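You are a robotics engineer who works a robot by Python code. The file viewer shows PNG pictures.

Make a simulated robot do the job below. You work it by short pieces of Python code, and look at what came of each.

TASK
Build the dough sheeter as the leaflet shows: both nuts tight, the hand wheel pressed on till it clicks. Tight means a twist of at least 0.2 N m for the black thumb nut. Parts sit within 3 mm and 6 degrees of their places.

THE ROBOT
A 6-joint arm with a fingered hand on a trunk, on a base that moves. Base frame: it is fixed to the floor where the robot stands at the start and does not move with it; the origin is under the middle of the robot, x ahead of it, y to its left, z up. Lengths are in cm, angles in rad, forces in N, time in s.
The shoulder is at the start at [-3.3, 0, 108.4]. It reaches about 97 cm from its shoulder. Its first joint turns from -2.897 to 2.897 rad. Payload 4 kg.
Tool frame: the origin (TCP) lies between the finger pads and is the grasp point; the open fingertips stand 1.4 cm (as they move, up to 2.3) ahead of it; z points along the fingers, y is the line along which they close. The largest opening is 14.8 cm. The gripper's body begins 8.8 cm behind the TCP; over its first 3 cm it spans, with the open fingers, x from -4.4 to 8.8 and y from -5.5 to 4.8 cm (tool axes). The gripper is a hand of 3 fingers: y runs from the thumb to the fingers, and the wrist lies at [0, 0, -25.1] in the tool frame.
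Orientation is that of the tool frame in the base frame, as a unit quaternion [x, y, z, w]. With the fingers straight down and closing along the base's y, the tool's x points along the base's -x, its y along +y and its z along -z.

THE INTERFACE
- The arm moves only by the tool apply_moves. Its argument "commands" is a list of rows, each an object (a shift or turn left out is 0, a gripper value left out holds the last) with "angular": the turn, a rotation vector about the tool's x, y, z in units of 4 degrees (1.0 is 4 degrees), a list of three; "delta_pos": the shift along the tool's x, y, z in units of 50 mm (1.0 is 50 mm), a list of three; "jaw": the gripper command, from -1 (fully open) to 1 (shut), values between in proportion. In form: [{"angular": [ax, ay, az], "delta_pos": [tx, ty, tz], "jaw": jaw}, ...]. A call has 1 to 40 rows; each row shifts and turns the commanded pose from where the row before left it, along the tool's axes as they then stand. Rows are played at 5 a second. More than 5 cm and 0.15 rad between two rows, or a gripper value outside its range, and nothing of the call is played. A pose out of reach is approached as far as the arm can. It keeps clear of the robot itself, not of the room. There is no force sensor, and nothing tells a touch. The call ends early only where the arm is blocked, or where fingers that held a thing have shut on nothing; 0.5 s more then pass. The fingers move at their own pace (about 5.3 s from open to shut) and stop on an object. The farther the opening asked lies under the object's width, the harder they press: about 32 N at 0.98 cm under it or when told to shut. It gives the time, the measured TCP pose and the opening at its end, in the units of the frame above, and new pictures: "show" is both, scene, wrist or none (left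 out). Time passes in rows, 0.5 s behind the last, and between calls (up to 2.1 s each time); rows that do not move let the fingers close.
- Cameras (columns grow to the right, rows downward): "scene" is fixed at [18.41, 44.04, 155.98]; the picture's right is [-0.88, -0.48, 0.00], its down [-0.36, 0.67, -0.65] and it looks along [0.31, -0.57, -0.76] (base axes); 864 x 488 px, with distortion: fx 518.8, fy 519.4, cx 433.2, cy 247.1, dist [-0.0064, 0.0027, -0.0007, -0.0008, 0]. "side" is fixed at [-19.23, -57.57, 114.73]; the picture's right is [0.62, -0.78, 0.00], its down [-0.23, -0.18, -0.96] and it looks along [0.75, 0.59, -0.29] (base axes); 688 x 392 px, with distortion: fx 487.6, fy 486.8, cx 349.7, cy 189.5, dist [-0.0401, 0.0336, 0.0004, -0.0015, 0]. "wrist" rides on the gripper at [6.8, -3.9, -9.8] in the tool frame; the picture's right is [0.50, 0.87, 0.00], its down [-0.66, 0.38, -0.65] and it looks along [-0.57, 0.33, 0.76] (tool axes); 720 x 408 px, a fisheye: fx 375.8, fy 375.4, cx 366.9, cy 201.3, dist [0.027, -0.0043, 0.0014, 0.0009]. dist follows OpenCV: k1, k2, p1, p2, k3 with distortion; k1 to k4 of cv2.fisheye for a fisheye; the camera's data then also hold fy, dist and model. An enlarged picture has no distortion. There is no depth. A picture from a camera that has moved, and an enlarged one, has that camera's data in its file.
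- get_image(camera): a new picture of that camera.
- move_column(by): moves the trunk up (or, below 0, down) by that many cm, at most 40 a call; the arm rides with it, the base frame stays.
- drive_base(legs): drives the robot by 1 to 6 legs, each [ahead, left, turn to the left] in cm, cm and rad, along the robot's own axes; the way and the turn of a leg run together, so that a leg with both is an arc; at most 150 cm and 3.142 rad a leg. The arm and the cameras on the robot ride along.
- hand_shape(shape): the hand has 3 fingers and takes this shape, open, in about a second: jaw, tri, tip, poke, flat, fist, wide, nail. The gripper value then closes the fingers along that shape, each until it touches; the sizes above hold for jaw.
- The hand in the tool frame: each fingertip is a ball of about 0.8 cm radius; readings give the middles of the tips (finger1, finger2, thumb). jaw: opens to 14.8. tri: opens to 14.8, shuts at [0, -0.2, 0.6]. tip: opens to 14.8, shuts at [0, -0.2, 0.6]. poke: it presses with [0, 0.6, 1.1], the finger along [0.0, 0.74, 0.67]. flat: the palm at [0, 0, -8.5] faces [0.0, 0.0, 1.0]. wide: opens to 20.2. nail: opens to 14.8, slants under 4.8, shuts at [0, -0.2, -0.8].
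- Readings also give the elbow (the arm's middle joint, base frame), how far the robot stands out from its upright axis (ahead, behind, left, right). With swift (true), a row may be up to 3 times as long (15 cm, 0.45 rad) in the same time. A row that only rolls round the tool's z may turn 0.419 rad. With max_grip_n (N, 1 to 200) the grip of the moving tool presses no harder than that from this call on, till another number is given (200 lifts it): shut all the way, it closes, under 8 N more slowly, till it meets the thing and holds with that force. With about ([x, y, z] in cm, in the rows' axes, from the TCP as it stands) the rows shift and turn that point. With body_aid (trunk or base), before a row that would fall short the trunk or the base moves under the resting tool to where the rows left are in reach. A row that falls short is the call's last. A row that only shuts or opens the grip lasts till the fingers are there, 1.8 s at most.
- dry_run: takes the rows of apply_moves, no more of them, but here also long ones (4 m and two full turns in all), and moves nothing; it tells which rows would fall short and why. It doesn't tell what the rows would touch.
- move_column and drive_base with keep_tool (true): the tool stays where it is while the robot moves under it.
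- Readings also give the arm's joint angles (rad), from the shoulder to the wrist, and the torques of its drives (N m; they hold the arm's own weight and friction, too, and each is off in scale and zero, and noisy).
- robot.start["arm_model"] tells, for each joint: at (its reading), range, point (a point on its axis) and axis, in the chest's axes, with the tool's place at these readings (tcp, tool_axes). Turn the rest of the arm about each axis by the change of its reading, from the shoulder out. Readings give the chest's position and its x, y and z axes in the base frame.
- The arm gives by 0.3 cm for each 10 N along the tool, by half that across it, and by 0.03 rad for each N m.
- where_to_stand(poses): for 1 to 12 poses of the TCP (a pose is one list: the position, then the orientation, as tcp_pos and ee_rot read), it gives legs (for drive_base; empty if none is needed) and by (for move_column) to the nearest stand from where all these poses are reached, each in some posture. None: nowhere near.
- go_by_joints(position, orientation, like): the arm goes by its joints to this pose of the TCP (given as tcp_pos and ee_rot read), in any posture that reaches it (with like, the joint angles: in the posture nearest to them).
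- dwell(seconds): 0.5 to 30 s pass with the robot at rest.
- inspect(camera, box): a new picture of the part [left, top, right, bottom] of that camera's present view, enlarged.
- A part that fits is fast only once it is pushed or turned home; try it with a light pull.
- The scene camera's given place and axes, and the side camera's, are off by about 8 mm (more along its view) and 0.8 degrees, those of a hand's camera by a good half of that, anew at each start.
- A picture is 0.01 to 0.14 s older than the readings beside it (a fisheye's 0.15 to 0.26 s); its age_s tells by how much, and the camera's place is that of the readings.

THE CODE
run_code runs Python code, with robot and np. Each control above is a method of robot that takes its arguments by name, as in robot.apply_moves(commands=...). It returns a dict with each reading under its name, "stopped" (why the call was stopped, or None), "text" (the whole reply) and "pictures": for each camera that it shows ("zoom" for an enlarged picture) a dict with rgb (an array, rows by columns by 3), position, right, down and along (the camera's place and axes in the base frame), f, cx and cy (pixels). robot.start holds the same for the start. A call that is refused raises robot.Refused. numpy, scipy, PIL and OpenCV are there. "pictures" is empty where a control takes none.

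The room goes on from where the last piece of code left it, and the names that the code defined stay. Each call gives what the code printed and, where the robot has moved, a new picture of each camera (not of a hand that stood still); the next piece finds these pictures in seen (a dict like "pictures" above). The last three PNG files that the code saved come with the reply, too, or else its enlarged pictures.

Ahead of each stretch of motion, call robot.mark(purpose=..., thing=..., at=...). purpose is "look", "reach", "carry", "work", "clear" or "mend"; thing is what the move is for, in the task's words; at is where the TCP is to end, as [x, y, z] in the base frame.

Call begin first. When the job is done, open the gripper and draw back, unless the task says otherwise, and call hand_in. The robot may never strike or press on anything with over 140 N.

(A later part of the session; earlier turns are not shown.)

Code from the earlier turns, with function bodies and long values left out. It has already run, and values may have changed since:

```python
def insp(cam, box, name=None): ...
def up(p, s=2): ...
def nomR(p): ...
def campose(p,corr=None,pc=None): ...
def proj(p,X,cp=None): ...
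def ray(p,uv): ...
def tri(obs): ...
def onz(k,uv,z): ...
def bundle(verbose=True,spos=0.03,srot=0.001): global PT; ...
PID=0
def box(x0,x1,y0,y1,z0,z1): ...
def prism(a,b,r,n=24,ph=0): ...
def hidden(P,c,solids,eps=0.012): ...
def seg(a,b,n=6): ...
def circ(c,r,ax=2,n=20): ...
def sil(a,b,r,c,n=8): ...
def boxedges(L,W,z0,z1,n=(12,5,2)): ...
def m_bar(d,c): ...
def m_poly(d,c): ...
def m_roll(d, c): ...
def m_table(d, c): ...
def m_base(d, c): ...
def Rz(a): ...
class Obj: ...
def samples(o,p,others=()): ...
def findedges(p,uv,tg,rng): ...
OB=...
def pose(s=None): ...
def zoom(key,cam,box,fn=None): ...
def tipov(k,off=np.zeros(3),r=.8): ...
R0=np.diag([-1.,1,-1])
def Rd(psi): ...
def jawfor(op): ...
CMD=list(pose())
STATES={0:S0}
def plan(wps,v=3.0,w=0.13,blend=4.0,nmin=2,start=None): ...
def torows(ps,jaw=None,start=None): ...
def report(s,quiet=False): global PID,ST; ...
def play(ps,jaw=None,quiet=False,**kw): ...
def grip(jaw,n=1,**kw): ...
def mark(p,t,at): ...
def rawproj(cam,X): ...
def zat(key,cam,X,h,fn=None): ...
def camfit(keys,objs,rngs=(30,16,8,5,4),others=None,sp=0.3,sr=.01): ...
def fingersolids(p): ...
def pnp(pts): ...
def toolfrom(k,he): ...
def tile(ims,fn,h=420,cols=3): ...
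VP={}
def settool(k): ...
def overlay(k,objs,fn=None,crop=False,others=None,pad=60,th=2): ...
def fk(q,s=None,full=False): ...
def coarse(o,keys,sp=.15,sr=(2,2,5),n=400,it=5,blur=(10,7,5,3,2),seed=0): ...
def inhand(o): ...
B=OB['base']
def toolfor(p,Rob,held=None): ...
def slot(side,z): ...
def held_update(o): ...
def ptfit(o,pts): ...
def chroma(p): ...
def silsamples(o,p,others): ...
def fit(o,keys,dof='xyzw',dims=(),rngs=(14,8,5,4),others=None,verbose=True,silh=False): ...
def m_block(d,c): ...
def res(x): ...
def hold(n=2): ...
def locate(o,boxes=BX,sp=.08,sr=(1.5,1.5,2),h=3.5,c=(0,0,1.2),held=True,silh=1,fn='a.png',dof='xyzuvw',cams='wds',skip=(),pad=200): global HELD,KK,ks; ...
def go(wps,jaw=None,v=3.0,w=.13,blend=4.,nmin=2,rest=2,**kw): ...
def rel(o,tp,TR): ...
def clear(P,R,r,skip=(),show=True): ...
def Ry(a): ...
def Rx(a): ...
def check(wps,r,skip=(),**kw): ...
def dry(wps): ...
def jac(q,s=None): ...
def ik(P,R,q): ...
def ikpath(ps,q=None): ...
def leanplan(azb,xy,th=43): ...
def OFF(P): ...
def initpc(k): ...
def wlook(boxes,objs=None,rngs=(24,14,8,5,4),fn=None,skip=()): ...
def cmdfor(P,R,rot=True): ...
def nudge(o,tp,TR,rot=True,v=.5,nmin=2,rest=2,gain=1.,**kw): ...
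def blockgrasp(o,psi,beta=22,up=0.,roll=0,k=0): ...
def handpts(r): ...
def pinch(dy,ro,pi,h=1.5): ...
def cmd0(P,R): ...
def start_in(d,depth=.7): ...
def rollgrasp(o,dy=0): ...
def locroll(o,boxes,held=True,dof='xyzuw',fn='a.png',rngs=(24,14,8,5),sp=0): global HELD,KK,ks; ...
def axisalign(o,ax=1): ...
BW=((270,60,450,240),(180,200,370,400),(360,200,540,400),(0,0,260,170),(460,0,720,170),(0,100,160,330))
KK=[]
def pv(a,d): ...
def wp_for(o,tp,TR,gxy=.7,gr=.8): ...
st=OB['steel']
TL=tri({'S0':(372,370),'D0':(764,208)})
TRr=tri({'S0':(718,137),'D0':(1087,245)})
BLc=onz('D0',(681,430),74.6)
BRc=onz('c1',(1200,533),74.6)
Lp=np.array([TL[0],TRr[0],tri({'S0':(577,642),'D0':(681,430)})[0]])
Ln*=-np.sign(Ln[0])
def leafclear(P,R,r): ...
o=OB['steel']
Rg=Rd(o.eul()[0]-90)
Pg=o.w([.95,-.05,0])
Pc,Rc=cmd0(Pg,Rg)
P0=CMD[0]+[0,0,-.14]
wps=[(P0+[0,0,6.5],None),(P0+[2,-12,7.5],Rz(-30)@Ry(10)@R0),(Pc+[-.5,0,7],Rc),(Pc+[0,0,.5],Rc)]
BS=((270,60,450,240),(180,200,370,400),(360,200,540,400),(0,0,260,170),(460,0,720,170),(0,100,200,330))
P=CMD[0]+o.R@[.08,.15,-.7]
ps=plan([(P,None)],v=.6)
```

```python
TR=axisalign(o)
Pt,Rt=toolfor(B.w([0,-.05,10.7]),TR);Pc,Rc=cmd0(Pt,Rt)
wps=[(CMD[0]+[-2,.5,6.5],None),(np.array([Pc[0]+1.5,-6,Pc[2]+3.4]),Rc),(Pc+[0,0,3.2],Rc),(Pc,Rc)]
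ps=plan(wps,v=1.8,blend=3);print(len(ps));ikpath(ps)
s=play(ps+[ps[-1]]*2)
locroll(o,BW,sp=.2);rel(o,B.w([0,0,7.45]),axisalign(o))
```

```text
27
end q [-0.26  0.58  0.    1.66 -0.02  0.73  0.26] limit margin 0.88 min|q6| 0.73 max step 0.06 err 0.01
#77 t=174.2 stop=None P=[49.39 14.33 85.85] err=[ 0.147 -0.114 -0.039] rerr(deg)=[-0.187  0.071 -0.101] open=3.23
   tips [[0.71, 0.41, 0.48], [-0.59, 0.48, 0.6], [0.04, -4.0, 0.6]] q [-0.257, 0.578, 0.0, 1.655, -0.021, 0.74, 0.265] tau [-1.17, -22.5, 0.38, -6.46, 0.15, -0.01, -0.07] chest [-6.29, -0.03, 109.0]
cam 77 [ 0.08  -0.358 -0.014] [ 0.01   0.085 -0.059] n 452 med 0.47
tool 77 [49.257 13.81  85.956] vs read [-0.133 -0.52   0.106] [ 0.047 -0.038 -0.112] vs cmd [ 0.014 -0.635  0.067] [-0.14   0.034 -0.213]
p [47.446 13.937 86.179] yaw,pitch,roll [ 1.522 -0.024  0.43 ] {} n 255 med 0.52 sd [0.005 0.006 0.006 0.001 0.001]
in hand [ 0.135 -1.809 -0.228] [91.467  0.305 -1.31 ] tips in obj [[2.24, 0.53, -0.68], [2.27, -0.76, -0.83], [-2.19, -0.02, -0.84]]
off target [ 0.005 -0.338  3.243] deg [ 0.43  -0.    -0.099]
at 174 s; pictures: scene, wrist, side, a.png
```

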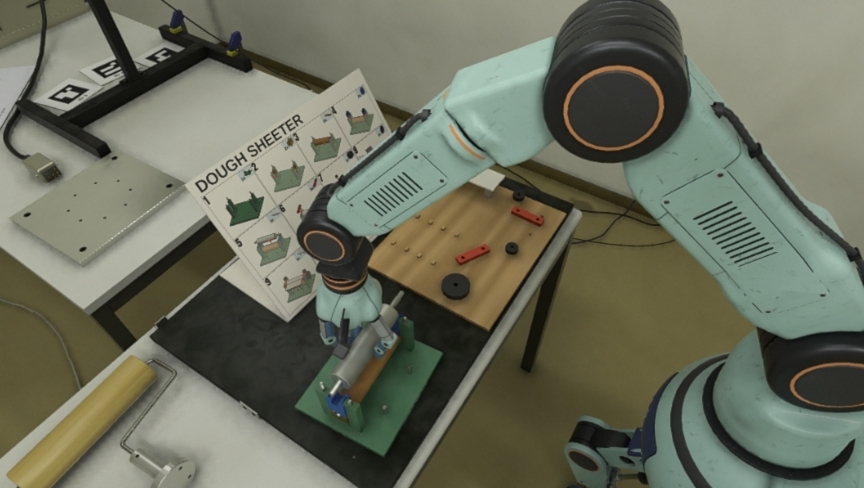

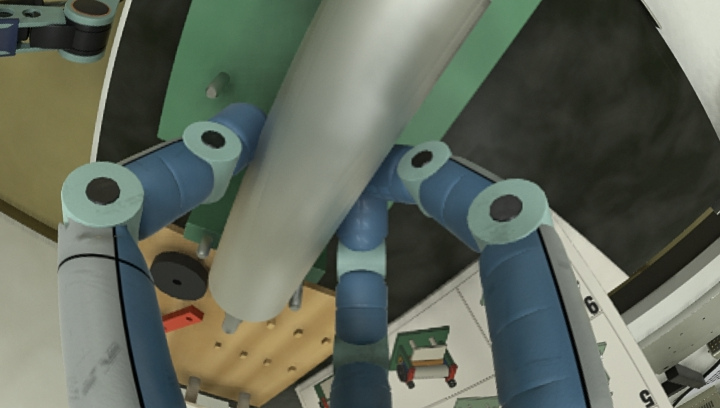

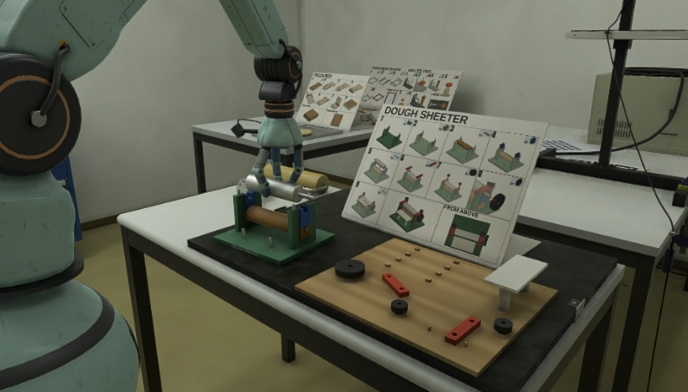

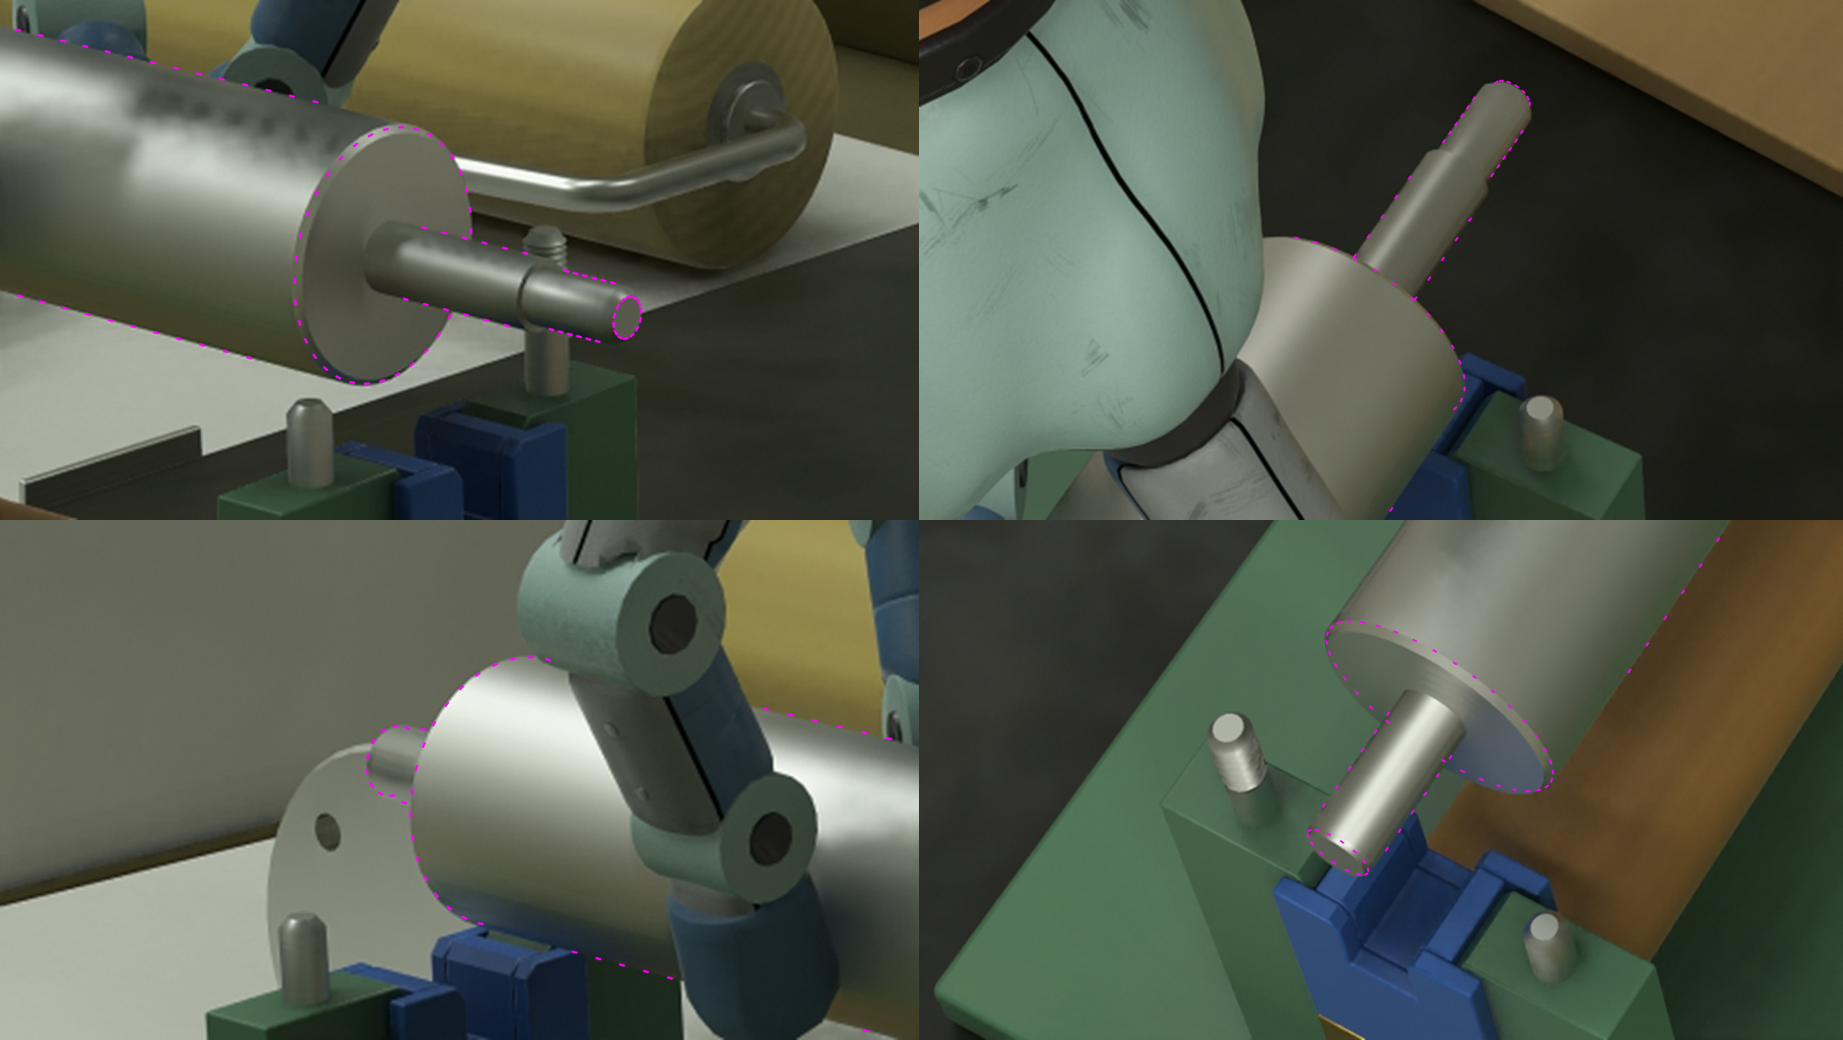

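```python
s=go([wp_for(o,B.w([-.01,-.045,10.0]),axisalign(o),gxy=.7)],v=.4)
locroll(o,BW);rel(o,B.w([0,0,7.45]),axisalign(o))
```

```text
#78 t=175.5 stop=None P=[49.42 14.52 85.1 ] err=[ 0.194 -0.13  -0.097] rerr(deg)=[ 0.157  0.081 -0.181] open=3.23
   tips [[0.71, 0.41, 0.48], [-0.59, 0.48, 0.6], [0.04, -4.0, 0.6]] q [-0.262, 0.595, 0.0, 1.651, -0.021, 0.726, 0.271] tau [-1.06, -22.82, 0.11, -6.38, 0.15, 0.04, -0.01] chest [-6.29, -0.02, 109.0]
cam 78 [ 0.042 -0.399  0.212] [-0.021  0.057  0.08 ] n 163 med 0.54
tool 78 [49.314 14.082 85.142] vs read [-0.106 -0.438  0.042] [ 0.061 -0.054 -0.102] vs cmd [ 0.087 -0.568 -0.056] [ 0.218  0.027 -0.283]
p [47.491 14.229 85.349] yaw,pitch,roll [ 1.524 -0.038  0.389] {} n 252 med 0.7 sd [0.005 0.007 0.006 0.001 0.001]
in hand [ 0.156 -1.822 -0.212] [91.459  0.306 -1.364] tips in obj [[2.25, 0.51, -0.67], [2.29, -0.78, -0.82], [-2.18, -0.04, -0.82]]
off target [ 0.058 -0.046  2.412] deg [ 0.389 -0.    -0.097]
at 176 s; pictures: scene, wrist, side, a.png
```

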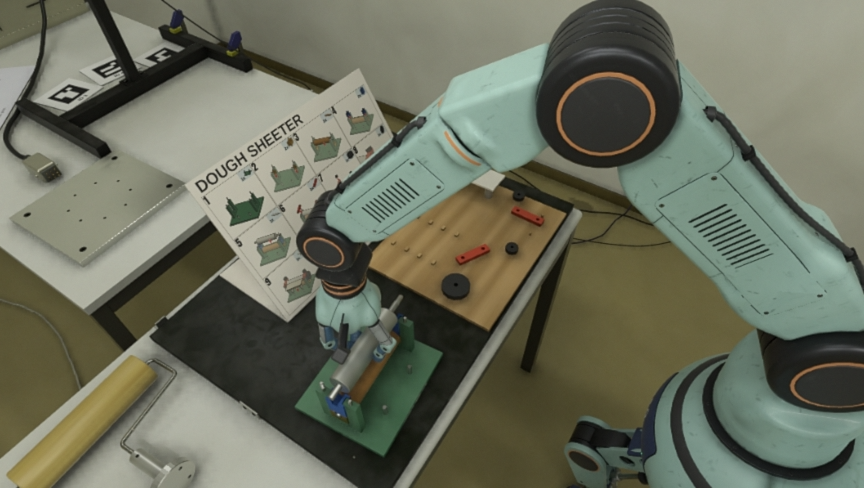

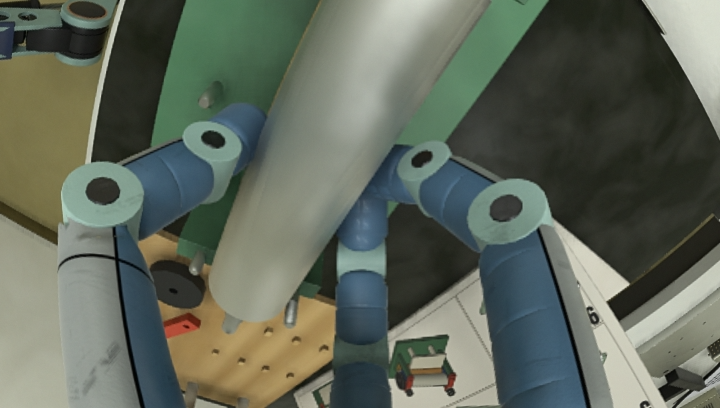

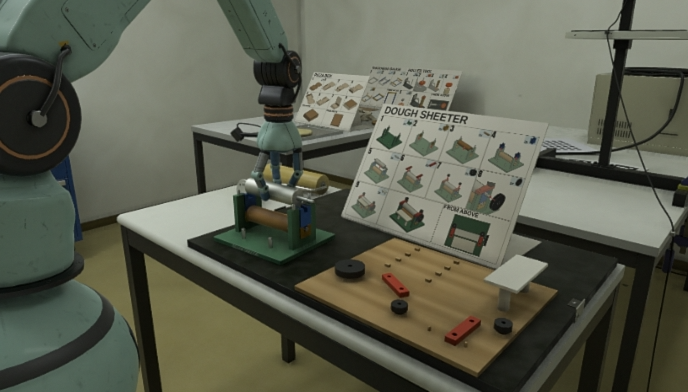

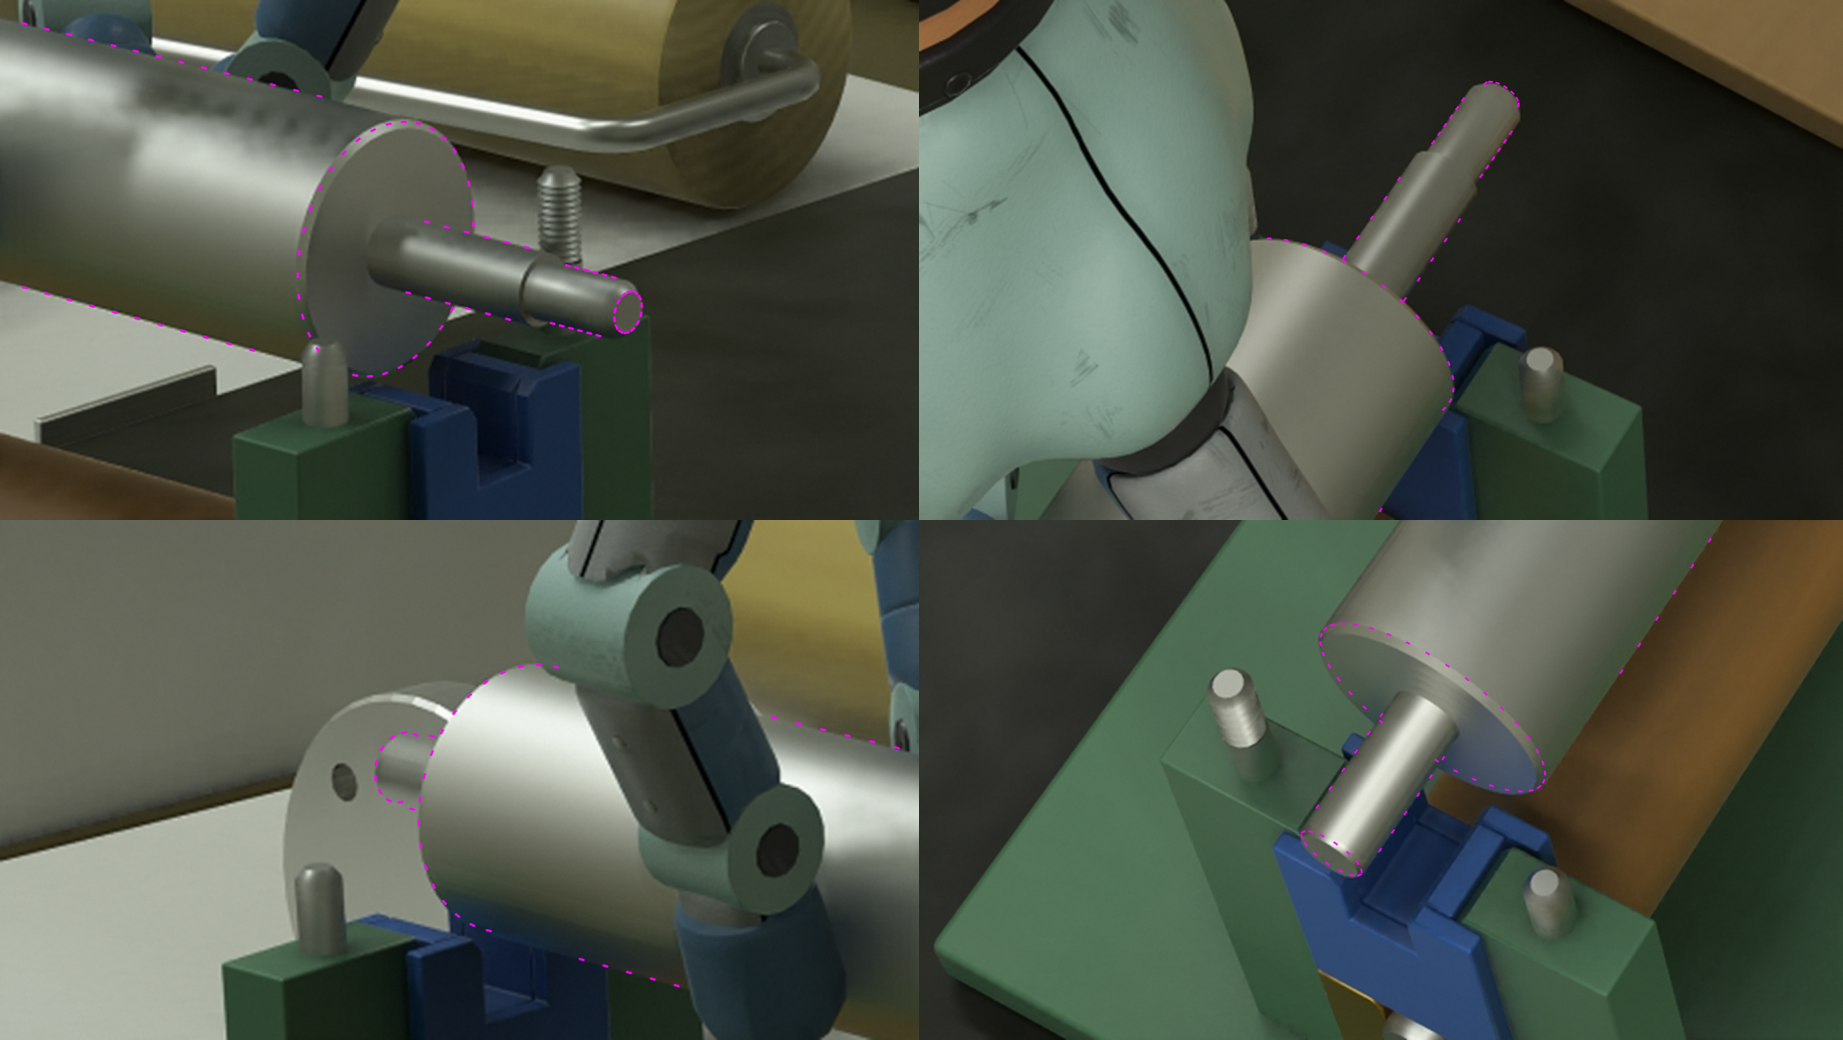

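```python
s=go([wp_for(o,B.w([-.01,-.045,7.52]),axisalign(o),gxy=.6)],v=.5)
locroll(o,BW);rel(o,B.w([0,0,7.45]),axisalign(o))
```

```text
#79 t=177.5 stop=None P=[49.23 14.66 82.6 ] err=[ 0.044  0.009 -0.256] rerr(deg)=[ 0.063 -0.161  0.224] open=3.21
   tips [[0.66, 0.46, 0.55], [-0.59, 0.48, 0.6], [0.04, -4.0, 0.6]] q [-0.265, 0.635, 0.0, 1.662, -0.038, 0.674, 0.281] tau [-1.73, -22.4, 0.12, -5.81, 0.05, 0.1, -0.03] chest [-6.29, -0.02, 108.99]
cam 79 [ 0.188 -0.439  0.283] [0.097 0.074 0.039] n 178 med 0.41
tool 79 [49.122 14.173 82.845] vs read [-0.108 -0.487  0.245] [ 0.068 -0.211 -0.122] vs cmd [-0.064 -0.478 -0.011] [ 0.13  -0.372  0.102]
p [47.322 14.32  82.979] yaw,pitch,roll [ 1.571 -0.436  0.067] {} n 197 med 0.56 sd [0.005 0.006 0.006 0.001 0.001]
in hand [ 0.166 -1.797 -0.152] [91.045  0.294 -1.28 ] tips in obj [[2.27, 0.47, -0.68], [2.27, -0.78, -0.76], [-2.2, -0.07, -0.77]]
off target [-0.108  0.049  0.043] deg [ 0.067 -0.    -0.05 ]
at 178 s; pictures: scene, wrist, side, a.png
```

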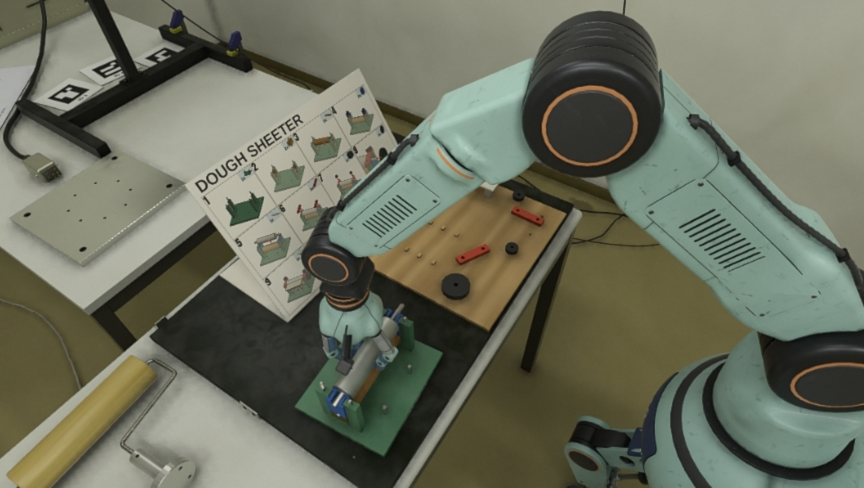

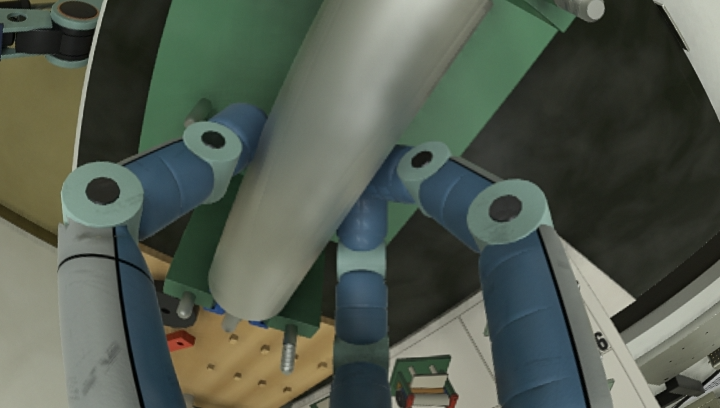

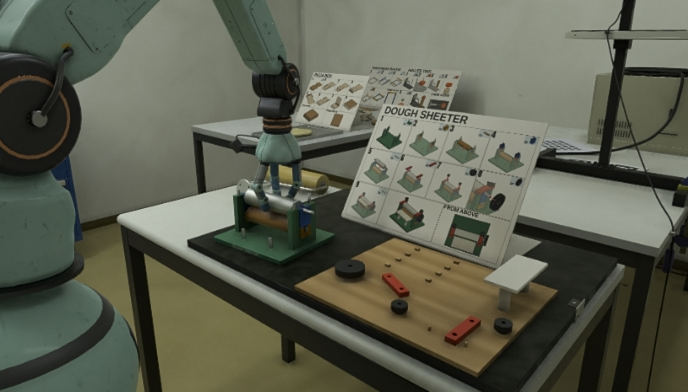

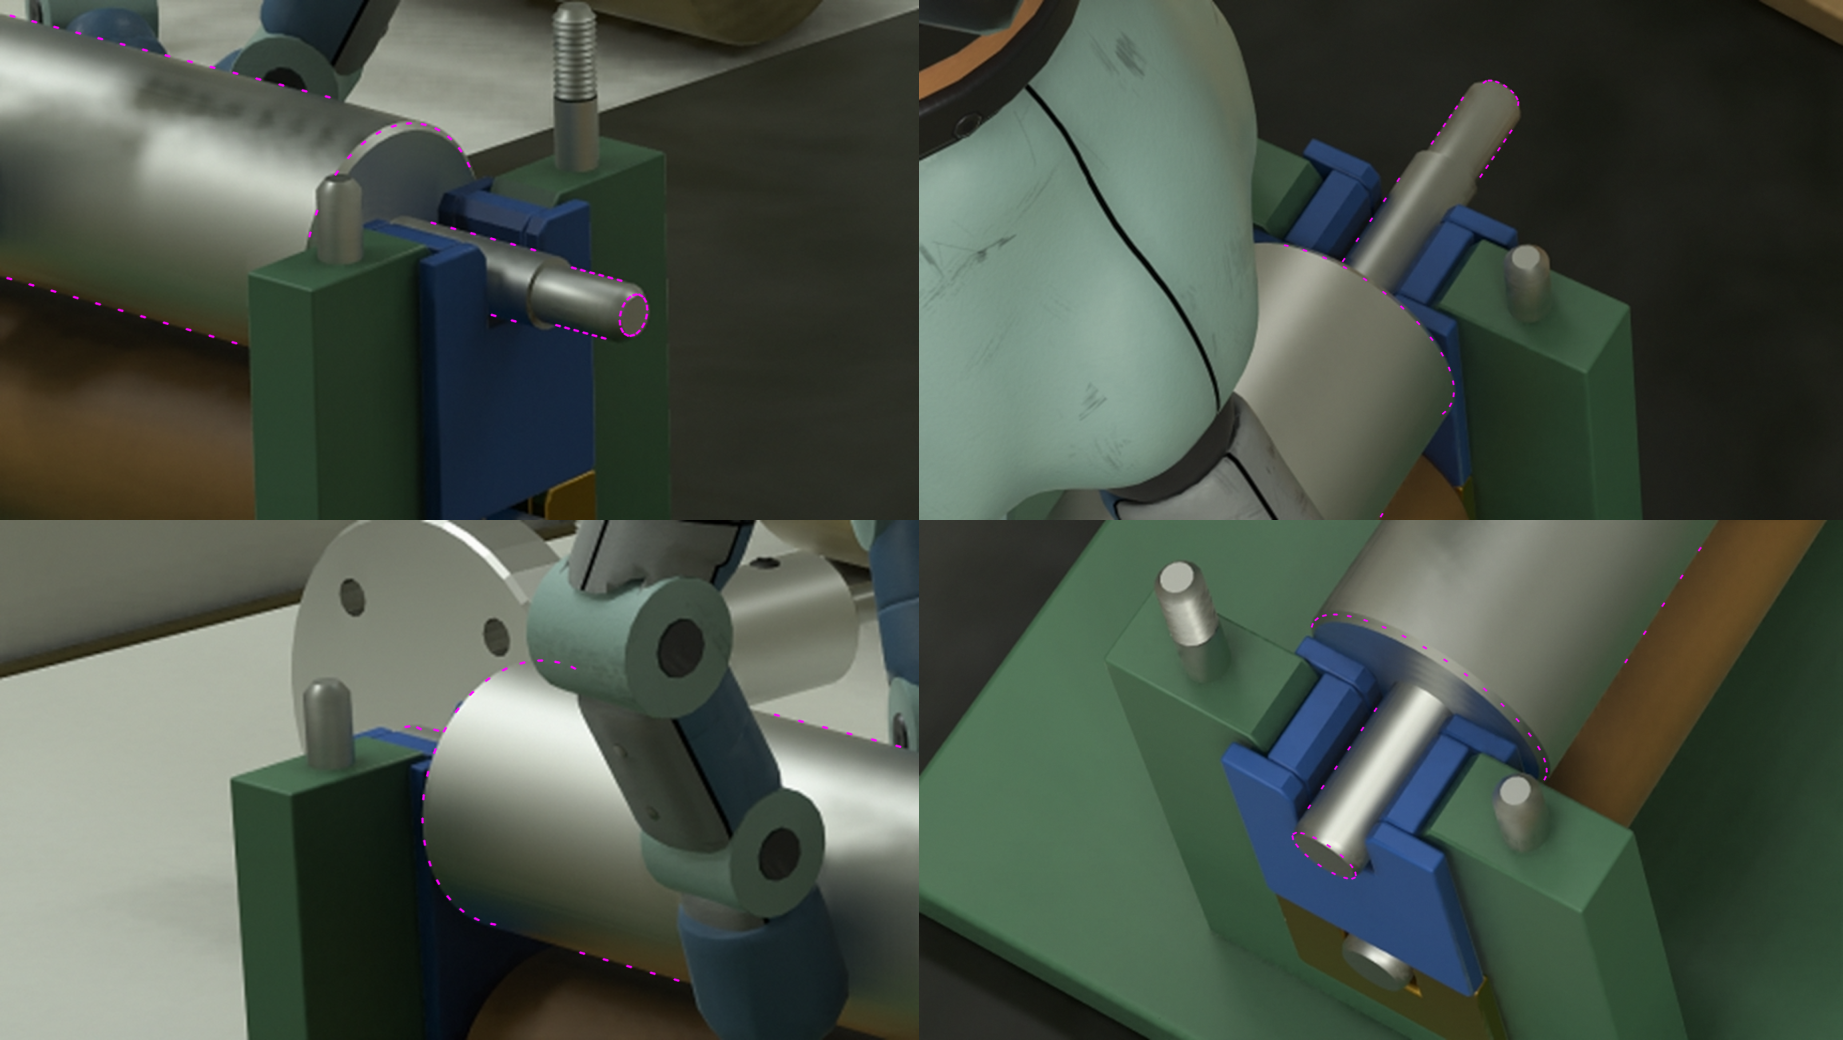

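```python
OB['steel'].p=B.w([-.05,.04,7.48]);OB['steel'].R=B.R.copy()
CH=np.array([onz('c1',uv,75.6) for uv in((350,485),(430,441),(657,601),(735,549))]+[[36.75,-29.2,75.8],[36.38,-35.15,75.8]]);print(CH)
def bargrasp(o,psi,h=.8,off=.58):
    R=Rd(psi);return o.p+[0,0,h+.6]+Rz(psi)@[0,off,0],R
def chclear(P,R,r):
    h=handpts(r);W=P+h[:,:3]@R.T;return round(float((np.linalg.norm(W[:,None]-CH[None],axis=2)-h[:,3:]).min()-.5),2)
for n,psi in(('b1',-121.1),('b2',-5.2),('b2',-185.2)):
    P,R=bargrasp(OB[n],psi);print(n,psi,clear(P,R,2.75),chclear(P,R,2.75))
o=OB['b1'];Pg,Rg=bargrasp(o,o.eul()[0]-180);Pc,Rc=cmd0(Pg,Rg)
wps=[(CMD[0]+[-.6,0,1.2],None),(CMD[0]+[-.8,0,6.3],None),(CMD[0]+[-2,-11,6.6],Rd(-100)),(Pc+[0,0,5],Rc),(Pc+[0,0,.7],Rc)]
check(wps[:3],4.4,blend=3);check(wps,2.75,skip=['steel'],blend=3)
ps=plan(wps,v=2.6,blend=3);print(len(ps));ikpath(ps);
```

```text
[[ 50.65  -12.591  75.6  ]
 [ 54.038 -12.758  75.6  ]
 [ 49.977 -21.558  75.6  ]
 [ 53.471 -21.703  75.6  ]
 [ 36.75  -29.2    75.8  ]
 [ 36.38  -35.15   75.8  ]]
b1 -121.1 {'b1': 0.25, 'zmin': 75.11} 3.29
b2 -5.2 {'b2': 0.25, 'zmin': 75.1} 0.58
b2 -185.2 {'b2': 0.25, 'n2': -0.12, 'zmin': 75.1} -1.11
clearance {'steel': 0.23, 'zmin': 81.55}
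clearance {'wood': 0.95, 'zmin': 75.71, 'b1': 0.31}
20
end q [0.36 0.71 0.   1.74 0.11 0.54 0.1 ] limit margin 0.74 min|q6| 0.54 max step 0.05 err 0.01
at 178 s; pictures: none, as the robot has not moved
```

```python
mark('clear','steel roller',wps[1][0])
s=play(hold(1),jaw=jawfor(7.2))
mark('reach','red bar',Pc)
s=play(ps+[ps[-1]]*2,jaw=lambda i,n: jawfor(7.2) if i<4 else jawfor(3.9))
BB=((250,40,470,260),(0,0,260,170),(460,0,720,170),(0,170,260,408),(460,170,720,408),(180,220,540,408))
locate(o,BB,sp=0,held=False,c=(0,0,.5),h=4.5,dof='xyw');print(VP[PID][0]-Pg)
```

```text
#80 t=179.1 stop=None P=[49.2  14.56 82.63] err=[ 0.014 -0.091 -0.226] rerr(deg)=[0.062 0.001 0.226] open=7.33
   tips [[3.88, 2.22, 0.63], [-3.87, 2.36, 0.58], [-0.04, -4.41, 0.6]] q [-0.265, 0.635, 0.0, 1.662, -0.037, 0.674, 0.279] tau [-1.15, -20.48, -0.11, -5.46, 0.01, 0.02, -0.02] chest [-6.31, -0.03, 108.99]
#81 t=183.6 stop=None P=[ 45.38 -18.49  76.87] err=[ 0.135 -0.166 -0.286] rerr(deg)=[ 0.03  -0.056 -0.009] open=3.92
   tips [[2.41, 1.36, 0.5], [-2.32, 1.25, 0.56], [0.02, -2.72, 0.65]] q [0.36, 0.714, 0.0, 1.733, 0.11, 0.543, 0.091] tau [0.72, -20.44, 0.13, -4.03, 0.02, 0.0, -0.08] chest [-6.31, -0.03, 108.99]
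cam 81 [-0.033 -0.221  0.287] [-0.024 -0.187 -0.258] n 284 med 0.49
tool 81 [ 45.243 -18.705  77.264] vs read [-0.137 -0.215  0.394] [-0.008 -0.267 -0.308] vs cmd [-0.001 -0.381  0.108] [ 0.022 -0.323 -0.316]
p [ 44.586 -18.187  75.136] yaw,pitch,roll [58.948  0.     0.   ] {} n 89 med 0.97 sd [0.006 0.006 0.003]
in hand [ 0.099 -0.843  2.123] [-179.821    0.073    0.332] tips in obj [[2.3, -2.2, 1.64], [-2.43, -2.08, 1.57], [-0.08, 1.89, 1.46]]
[ 0.149 -0.231  0.728]
at 184 s; pictures: scene, wrist, side, a.png
```

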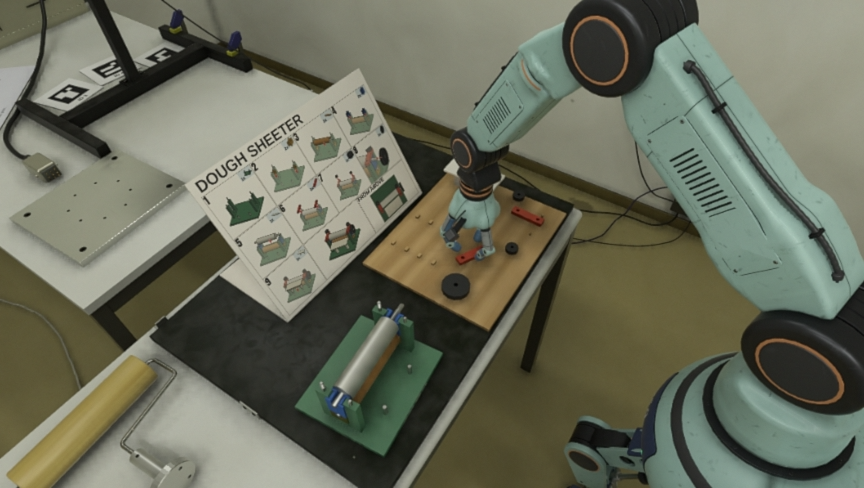

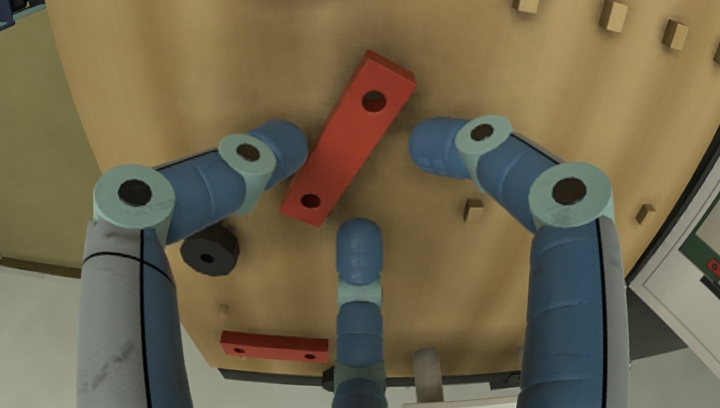

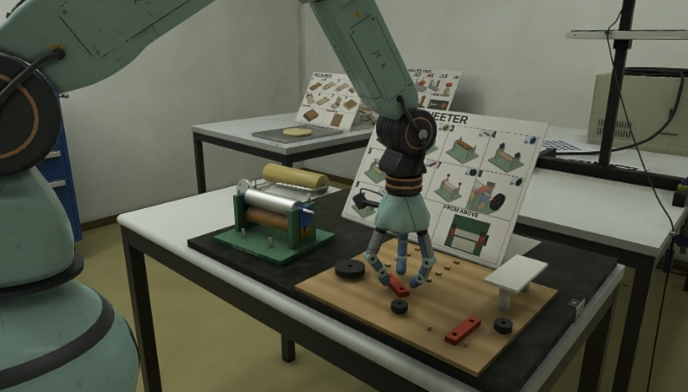

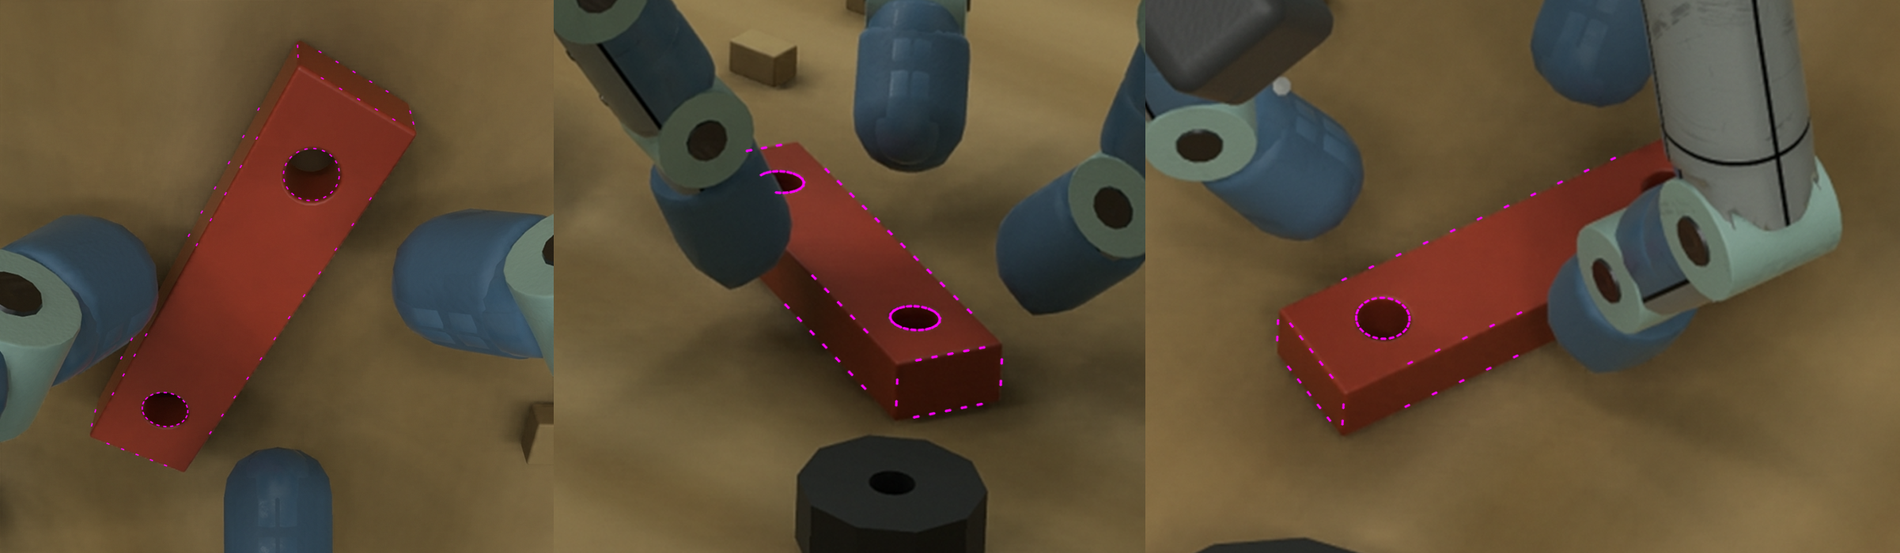

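```python
P=CMD[0]+o.R@[.06,.19,-.8]
ps=plan([(P,None)],v=.6);print(len(ps))
s=play(ps+[ps[-1]]*5,jaw=lambda i,n: jawfor(3.9) if i<3 else 1,max_grip_n=5)
ks=wlook(BB,skip=['b1']);inhand(o)
mark('carry','red bar',slot(1,10))
s=go([(P+[0,0,.9],None)],v=.7,rest=2)
o.p=o.p+[0,0,.8]
locate(o,BB,sp=.15,sr=(5,2,3),held=False,c=(0,0,.5),h=4.5)
```

```text
4
#82 t=185.9 stop=None P=[ 45.27 -18.23  76.06] err=[ 0.157 -0.056 -0.296] rerr(deg)=[ 0.03  -0.056 -0.009] open=2.39
   tips [[1.15, 0.86, 0.54], [-1.41, 0.87, 0.49], [0.02, -2.11, 0.61]] q [0.354, 0.73, 0.0, 1.737, 0.112, 0.524, 0.093] tau [0.65, -20.56, -0.1, -4.33, -0.01, 0.02, 0.0] chest [-6.31, -0.03, 108.99]
cam 82 [ 0.13  -0.297  0.184] [ 0.123 -0.068 -0.088] n 274 med 0.53
tool 82 [ 45.152 -18.475  76.398] vs read [-0.118 -0.245  0.338] [ 0.091 -0.272 -0.208] vs cmd [ 0.039 -0.301  0.041] [ 0.122 -0.328 -0.217]
in hand [-0.049 -0.64   1.258] [-179.921    0.162    0.286] tips in obj [[1.2, -1.5, 0.73], [-1.36, -1.5, 0.77], [0.07, 1.47, 0.64]]
#83 t=187.1 stop=None P=[ 45.44 -18.18  77.15] err=[ 0.327 -0.006 -0.106] rerr(deg)=[ 0.03  -0.056 -0.009] open=2.37
   tips [[1.1, 0.83, 0.52], [-1.37, 0.89, 0.43], [0.02, -2.11, 0.61]] q [0.354, 0.709, 0.0, 1.744, 0.108, 0.538, 0.096] tau [1.14, -19.71, -0.05, -4.79, 0.14, 0.11, -0.05] chest [-6.31, -0.03, 108.99]
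cam 83 [ 0.08  -0.319  0.301] [ 0.198 -0.126 -0.174] n 285 med 0.49
tool 83 [ 45.11  -18.397  77.386] vs read [-0.33  -0.217  0.236] [ 0.152 -0.276 -0.227] vs cmd [-0.003 -0.222  0.13 ] [ 0.183 -0.333 -0.236]
p [ 44.535 -18.183  76.095] yaw,pitch,roll [59.754  1.963 -1.618] {} n 69 med 0.51 sd [0.008 0.012 0.018 0.011 0.02  0.004]
in hand [-0.12  -0.608  1.288] [-179.087    2.175   -1.357] tips in obj [[1.17, -1.48, 0.78], [-1.31, -1.5, 0.77], [0.14, 1.48, 0.72]]
at 187 s; pictures: scene, wrist, side, a.png
```

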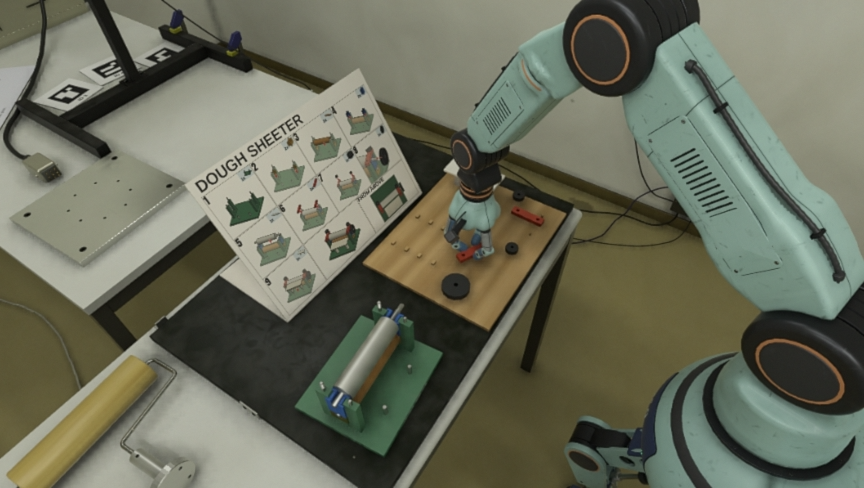

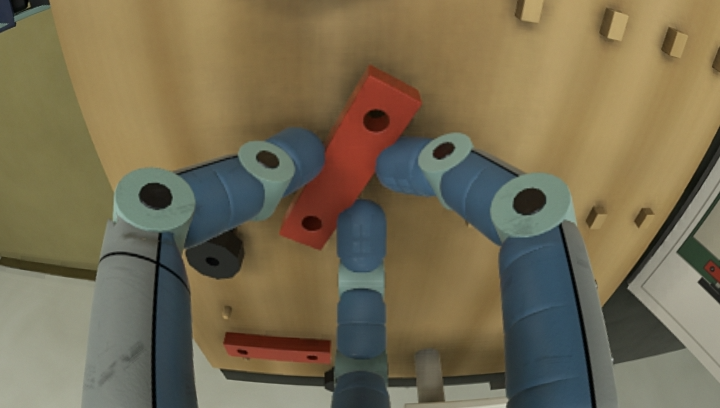

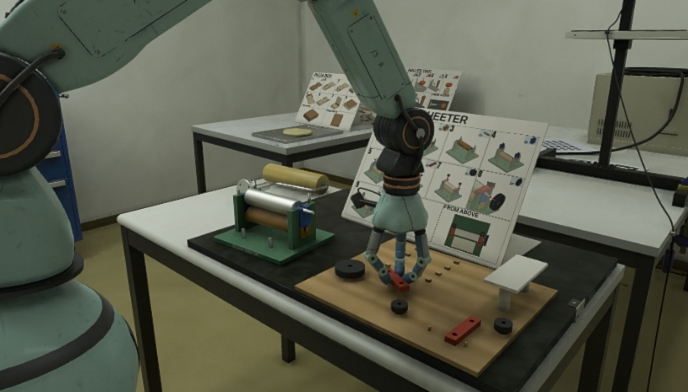

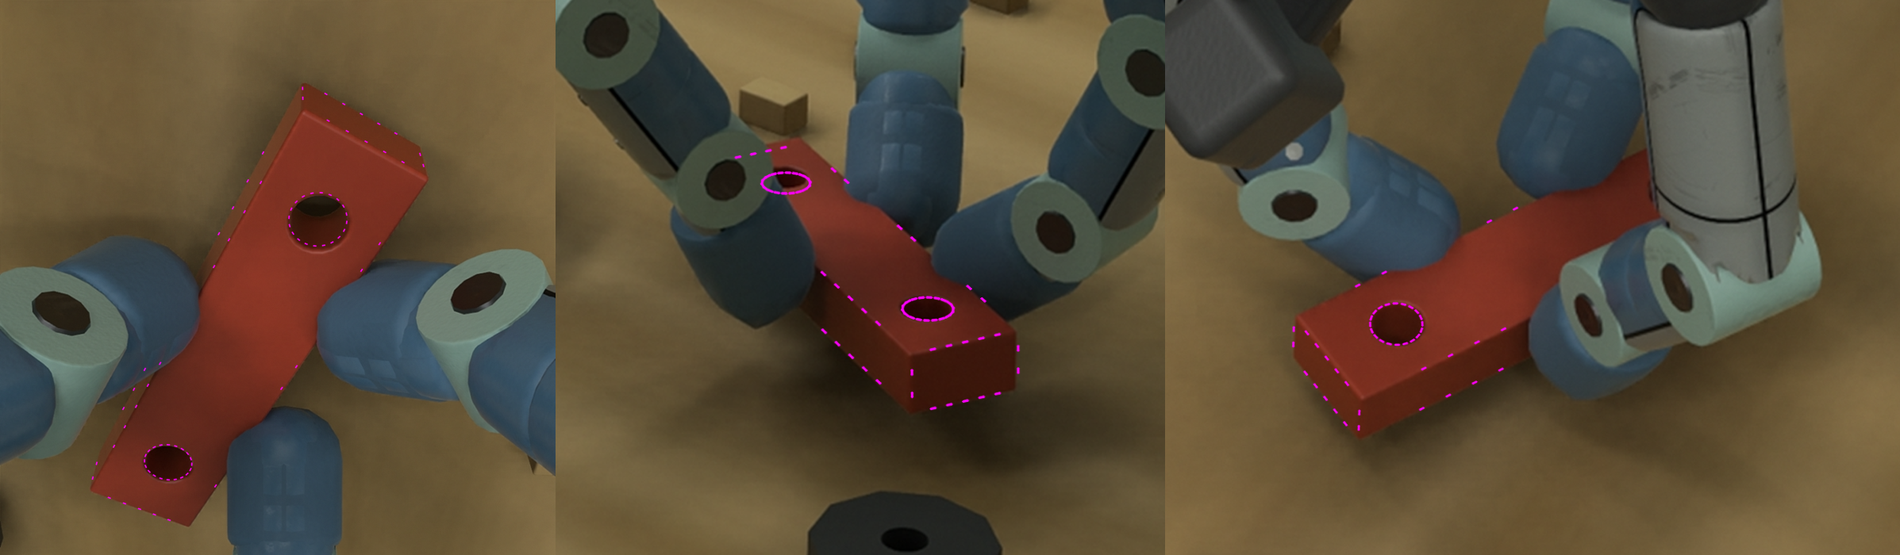

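```python
fit(o,KK,'xyzuvw',rngs=(16,10,6,4),silh=0);HELD=inhand(o);tile([overlay(k,[o]) for k in KK],'b.png',700)
Pt,Rt=toolfor(slot(1,10.51+.7),B.R);Pc,Rc=cmd0(Pt,Rt)
wps=[(CMD[0]+[0,2,6],None),(np.array([Pc[0]-.5,1,Pc[2]+2]),Rd(-155)),(Pc+[0,0,1.8],Rc),(Pc,Rc)]
ps=plan(wps,v=2.1,blend=3);print(len(ps));ikpath(ps)
s=play(ps+[ps[-1]]*2)
locate(o,BB,c=(0,0,.3),h=4.5,silh=0);rel(o,slot(1,10.51),B.R)
```

```text
p [ 44.526 -18.186  76.098] yaw,pitch,roll [59.795  1.826 -1.829] {} n 208 med 0.96 sd [0.011 0.013 0.012 0.007 0.011 0.003]
in hand [-0.127 -0.614  1.285] [-179.046    2.038   -1.567] tips in obj [[1.17, -1.49, 0.77], [-1.3, -1.5, 0.77], [0.15, 1.47, 0.72]]
25
end q [-0.41  0.55  0.    1.65 -0.08  0.75  2.02] limit margin 0.74 min|q6| 0.54 max step 0.11 err 0.01
#84 t=192.6 stop=None P=[47.74 21.81 87.58] err=[ 0.28  -0.174 -0.307] rerr(deg)=[ 0.118  0.053 -0.007] open=2.33
   tips [[1.06, 0.86, 0.47], [-1.31, 0.93, 0.41], [0.02, -2.11, 0.61]] q [-0.408, 0.56, 0.0, 1.642, -0.075, 0.749, 2.012] tau [-1.33, -20.47, 0.13, -5.65, 0.11, -0.17, -0.08] chest [-6.31, -0.03, 108.99]
cam 84 [ 0.001 -0.626  0.11 ] [ 0.018  0.124 -0.042] n 1149 med 0.52
tool 84 [47.61  21.381 87.775] vs read [-0.13  -0.429  0.195] [-0.112  0.092 -0.118] vs cmd [ 0.15  -0.603 -0.112] [ 0.007  0.144 -0.125]
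p [47.576 22.006 86.618] yaw,pitch,roll [ 0.78  -2.671 -1.366] {} n 185 med 1.05 sd [0.008 0.008 0.01  0.009 0.003 0.002]
in hand [-0.065 -0.595  1.172] [-179.861   -0.802   -2.843] tips in obj [[1.13, -1.49, 0.61], [-1.24, -1.56, 0.7], [0.1, 1.48, 0.63]]
off target [ 0.363 -0.228  0.622] deg [-1.385 -2.661 -0.873]
at 193 s; pictures: scene, wrist, side, b.png, a.png
```

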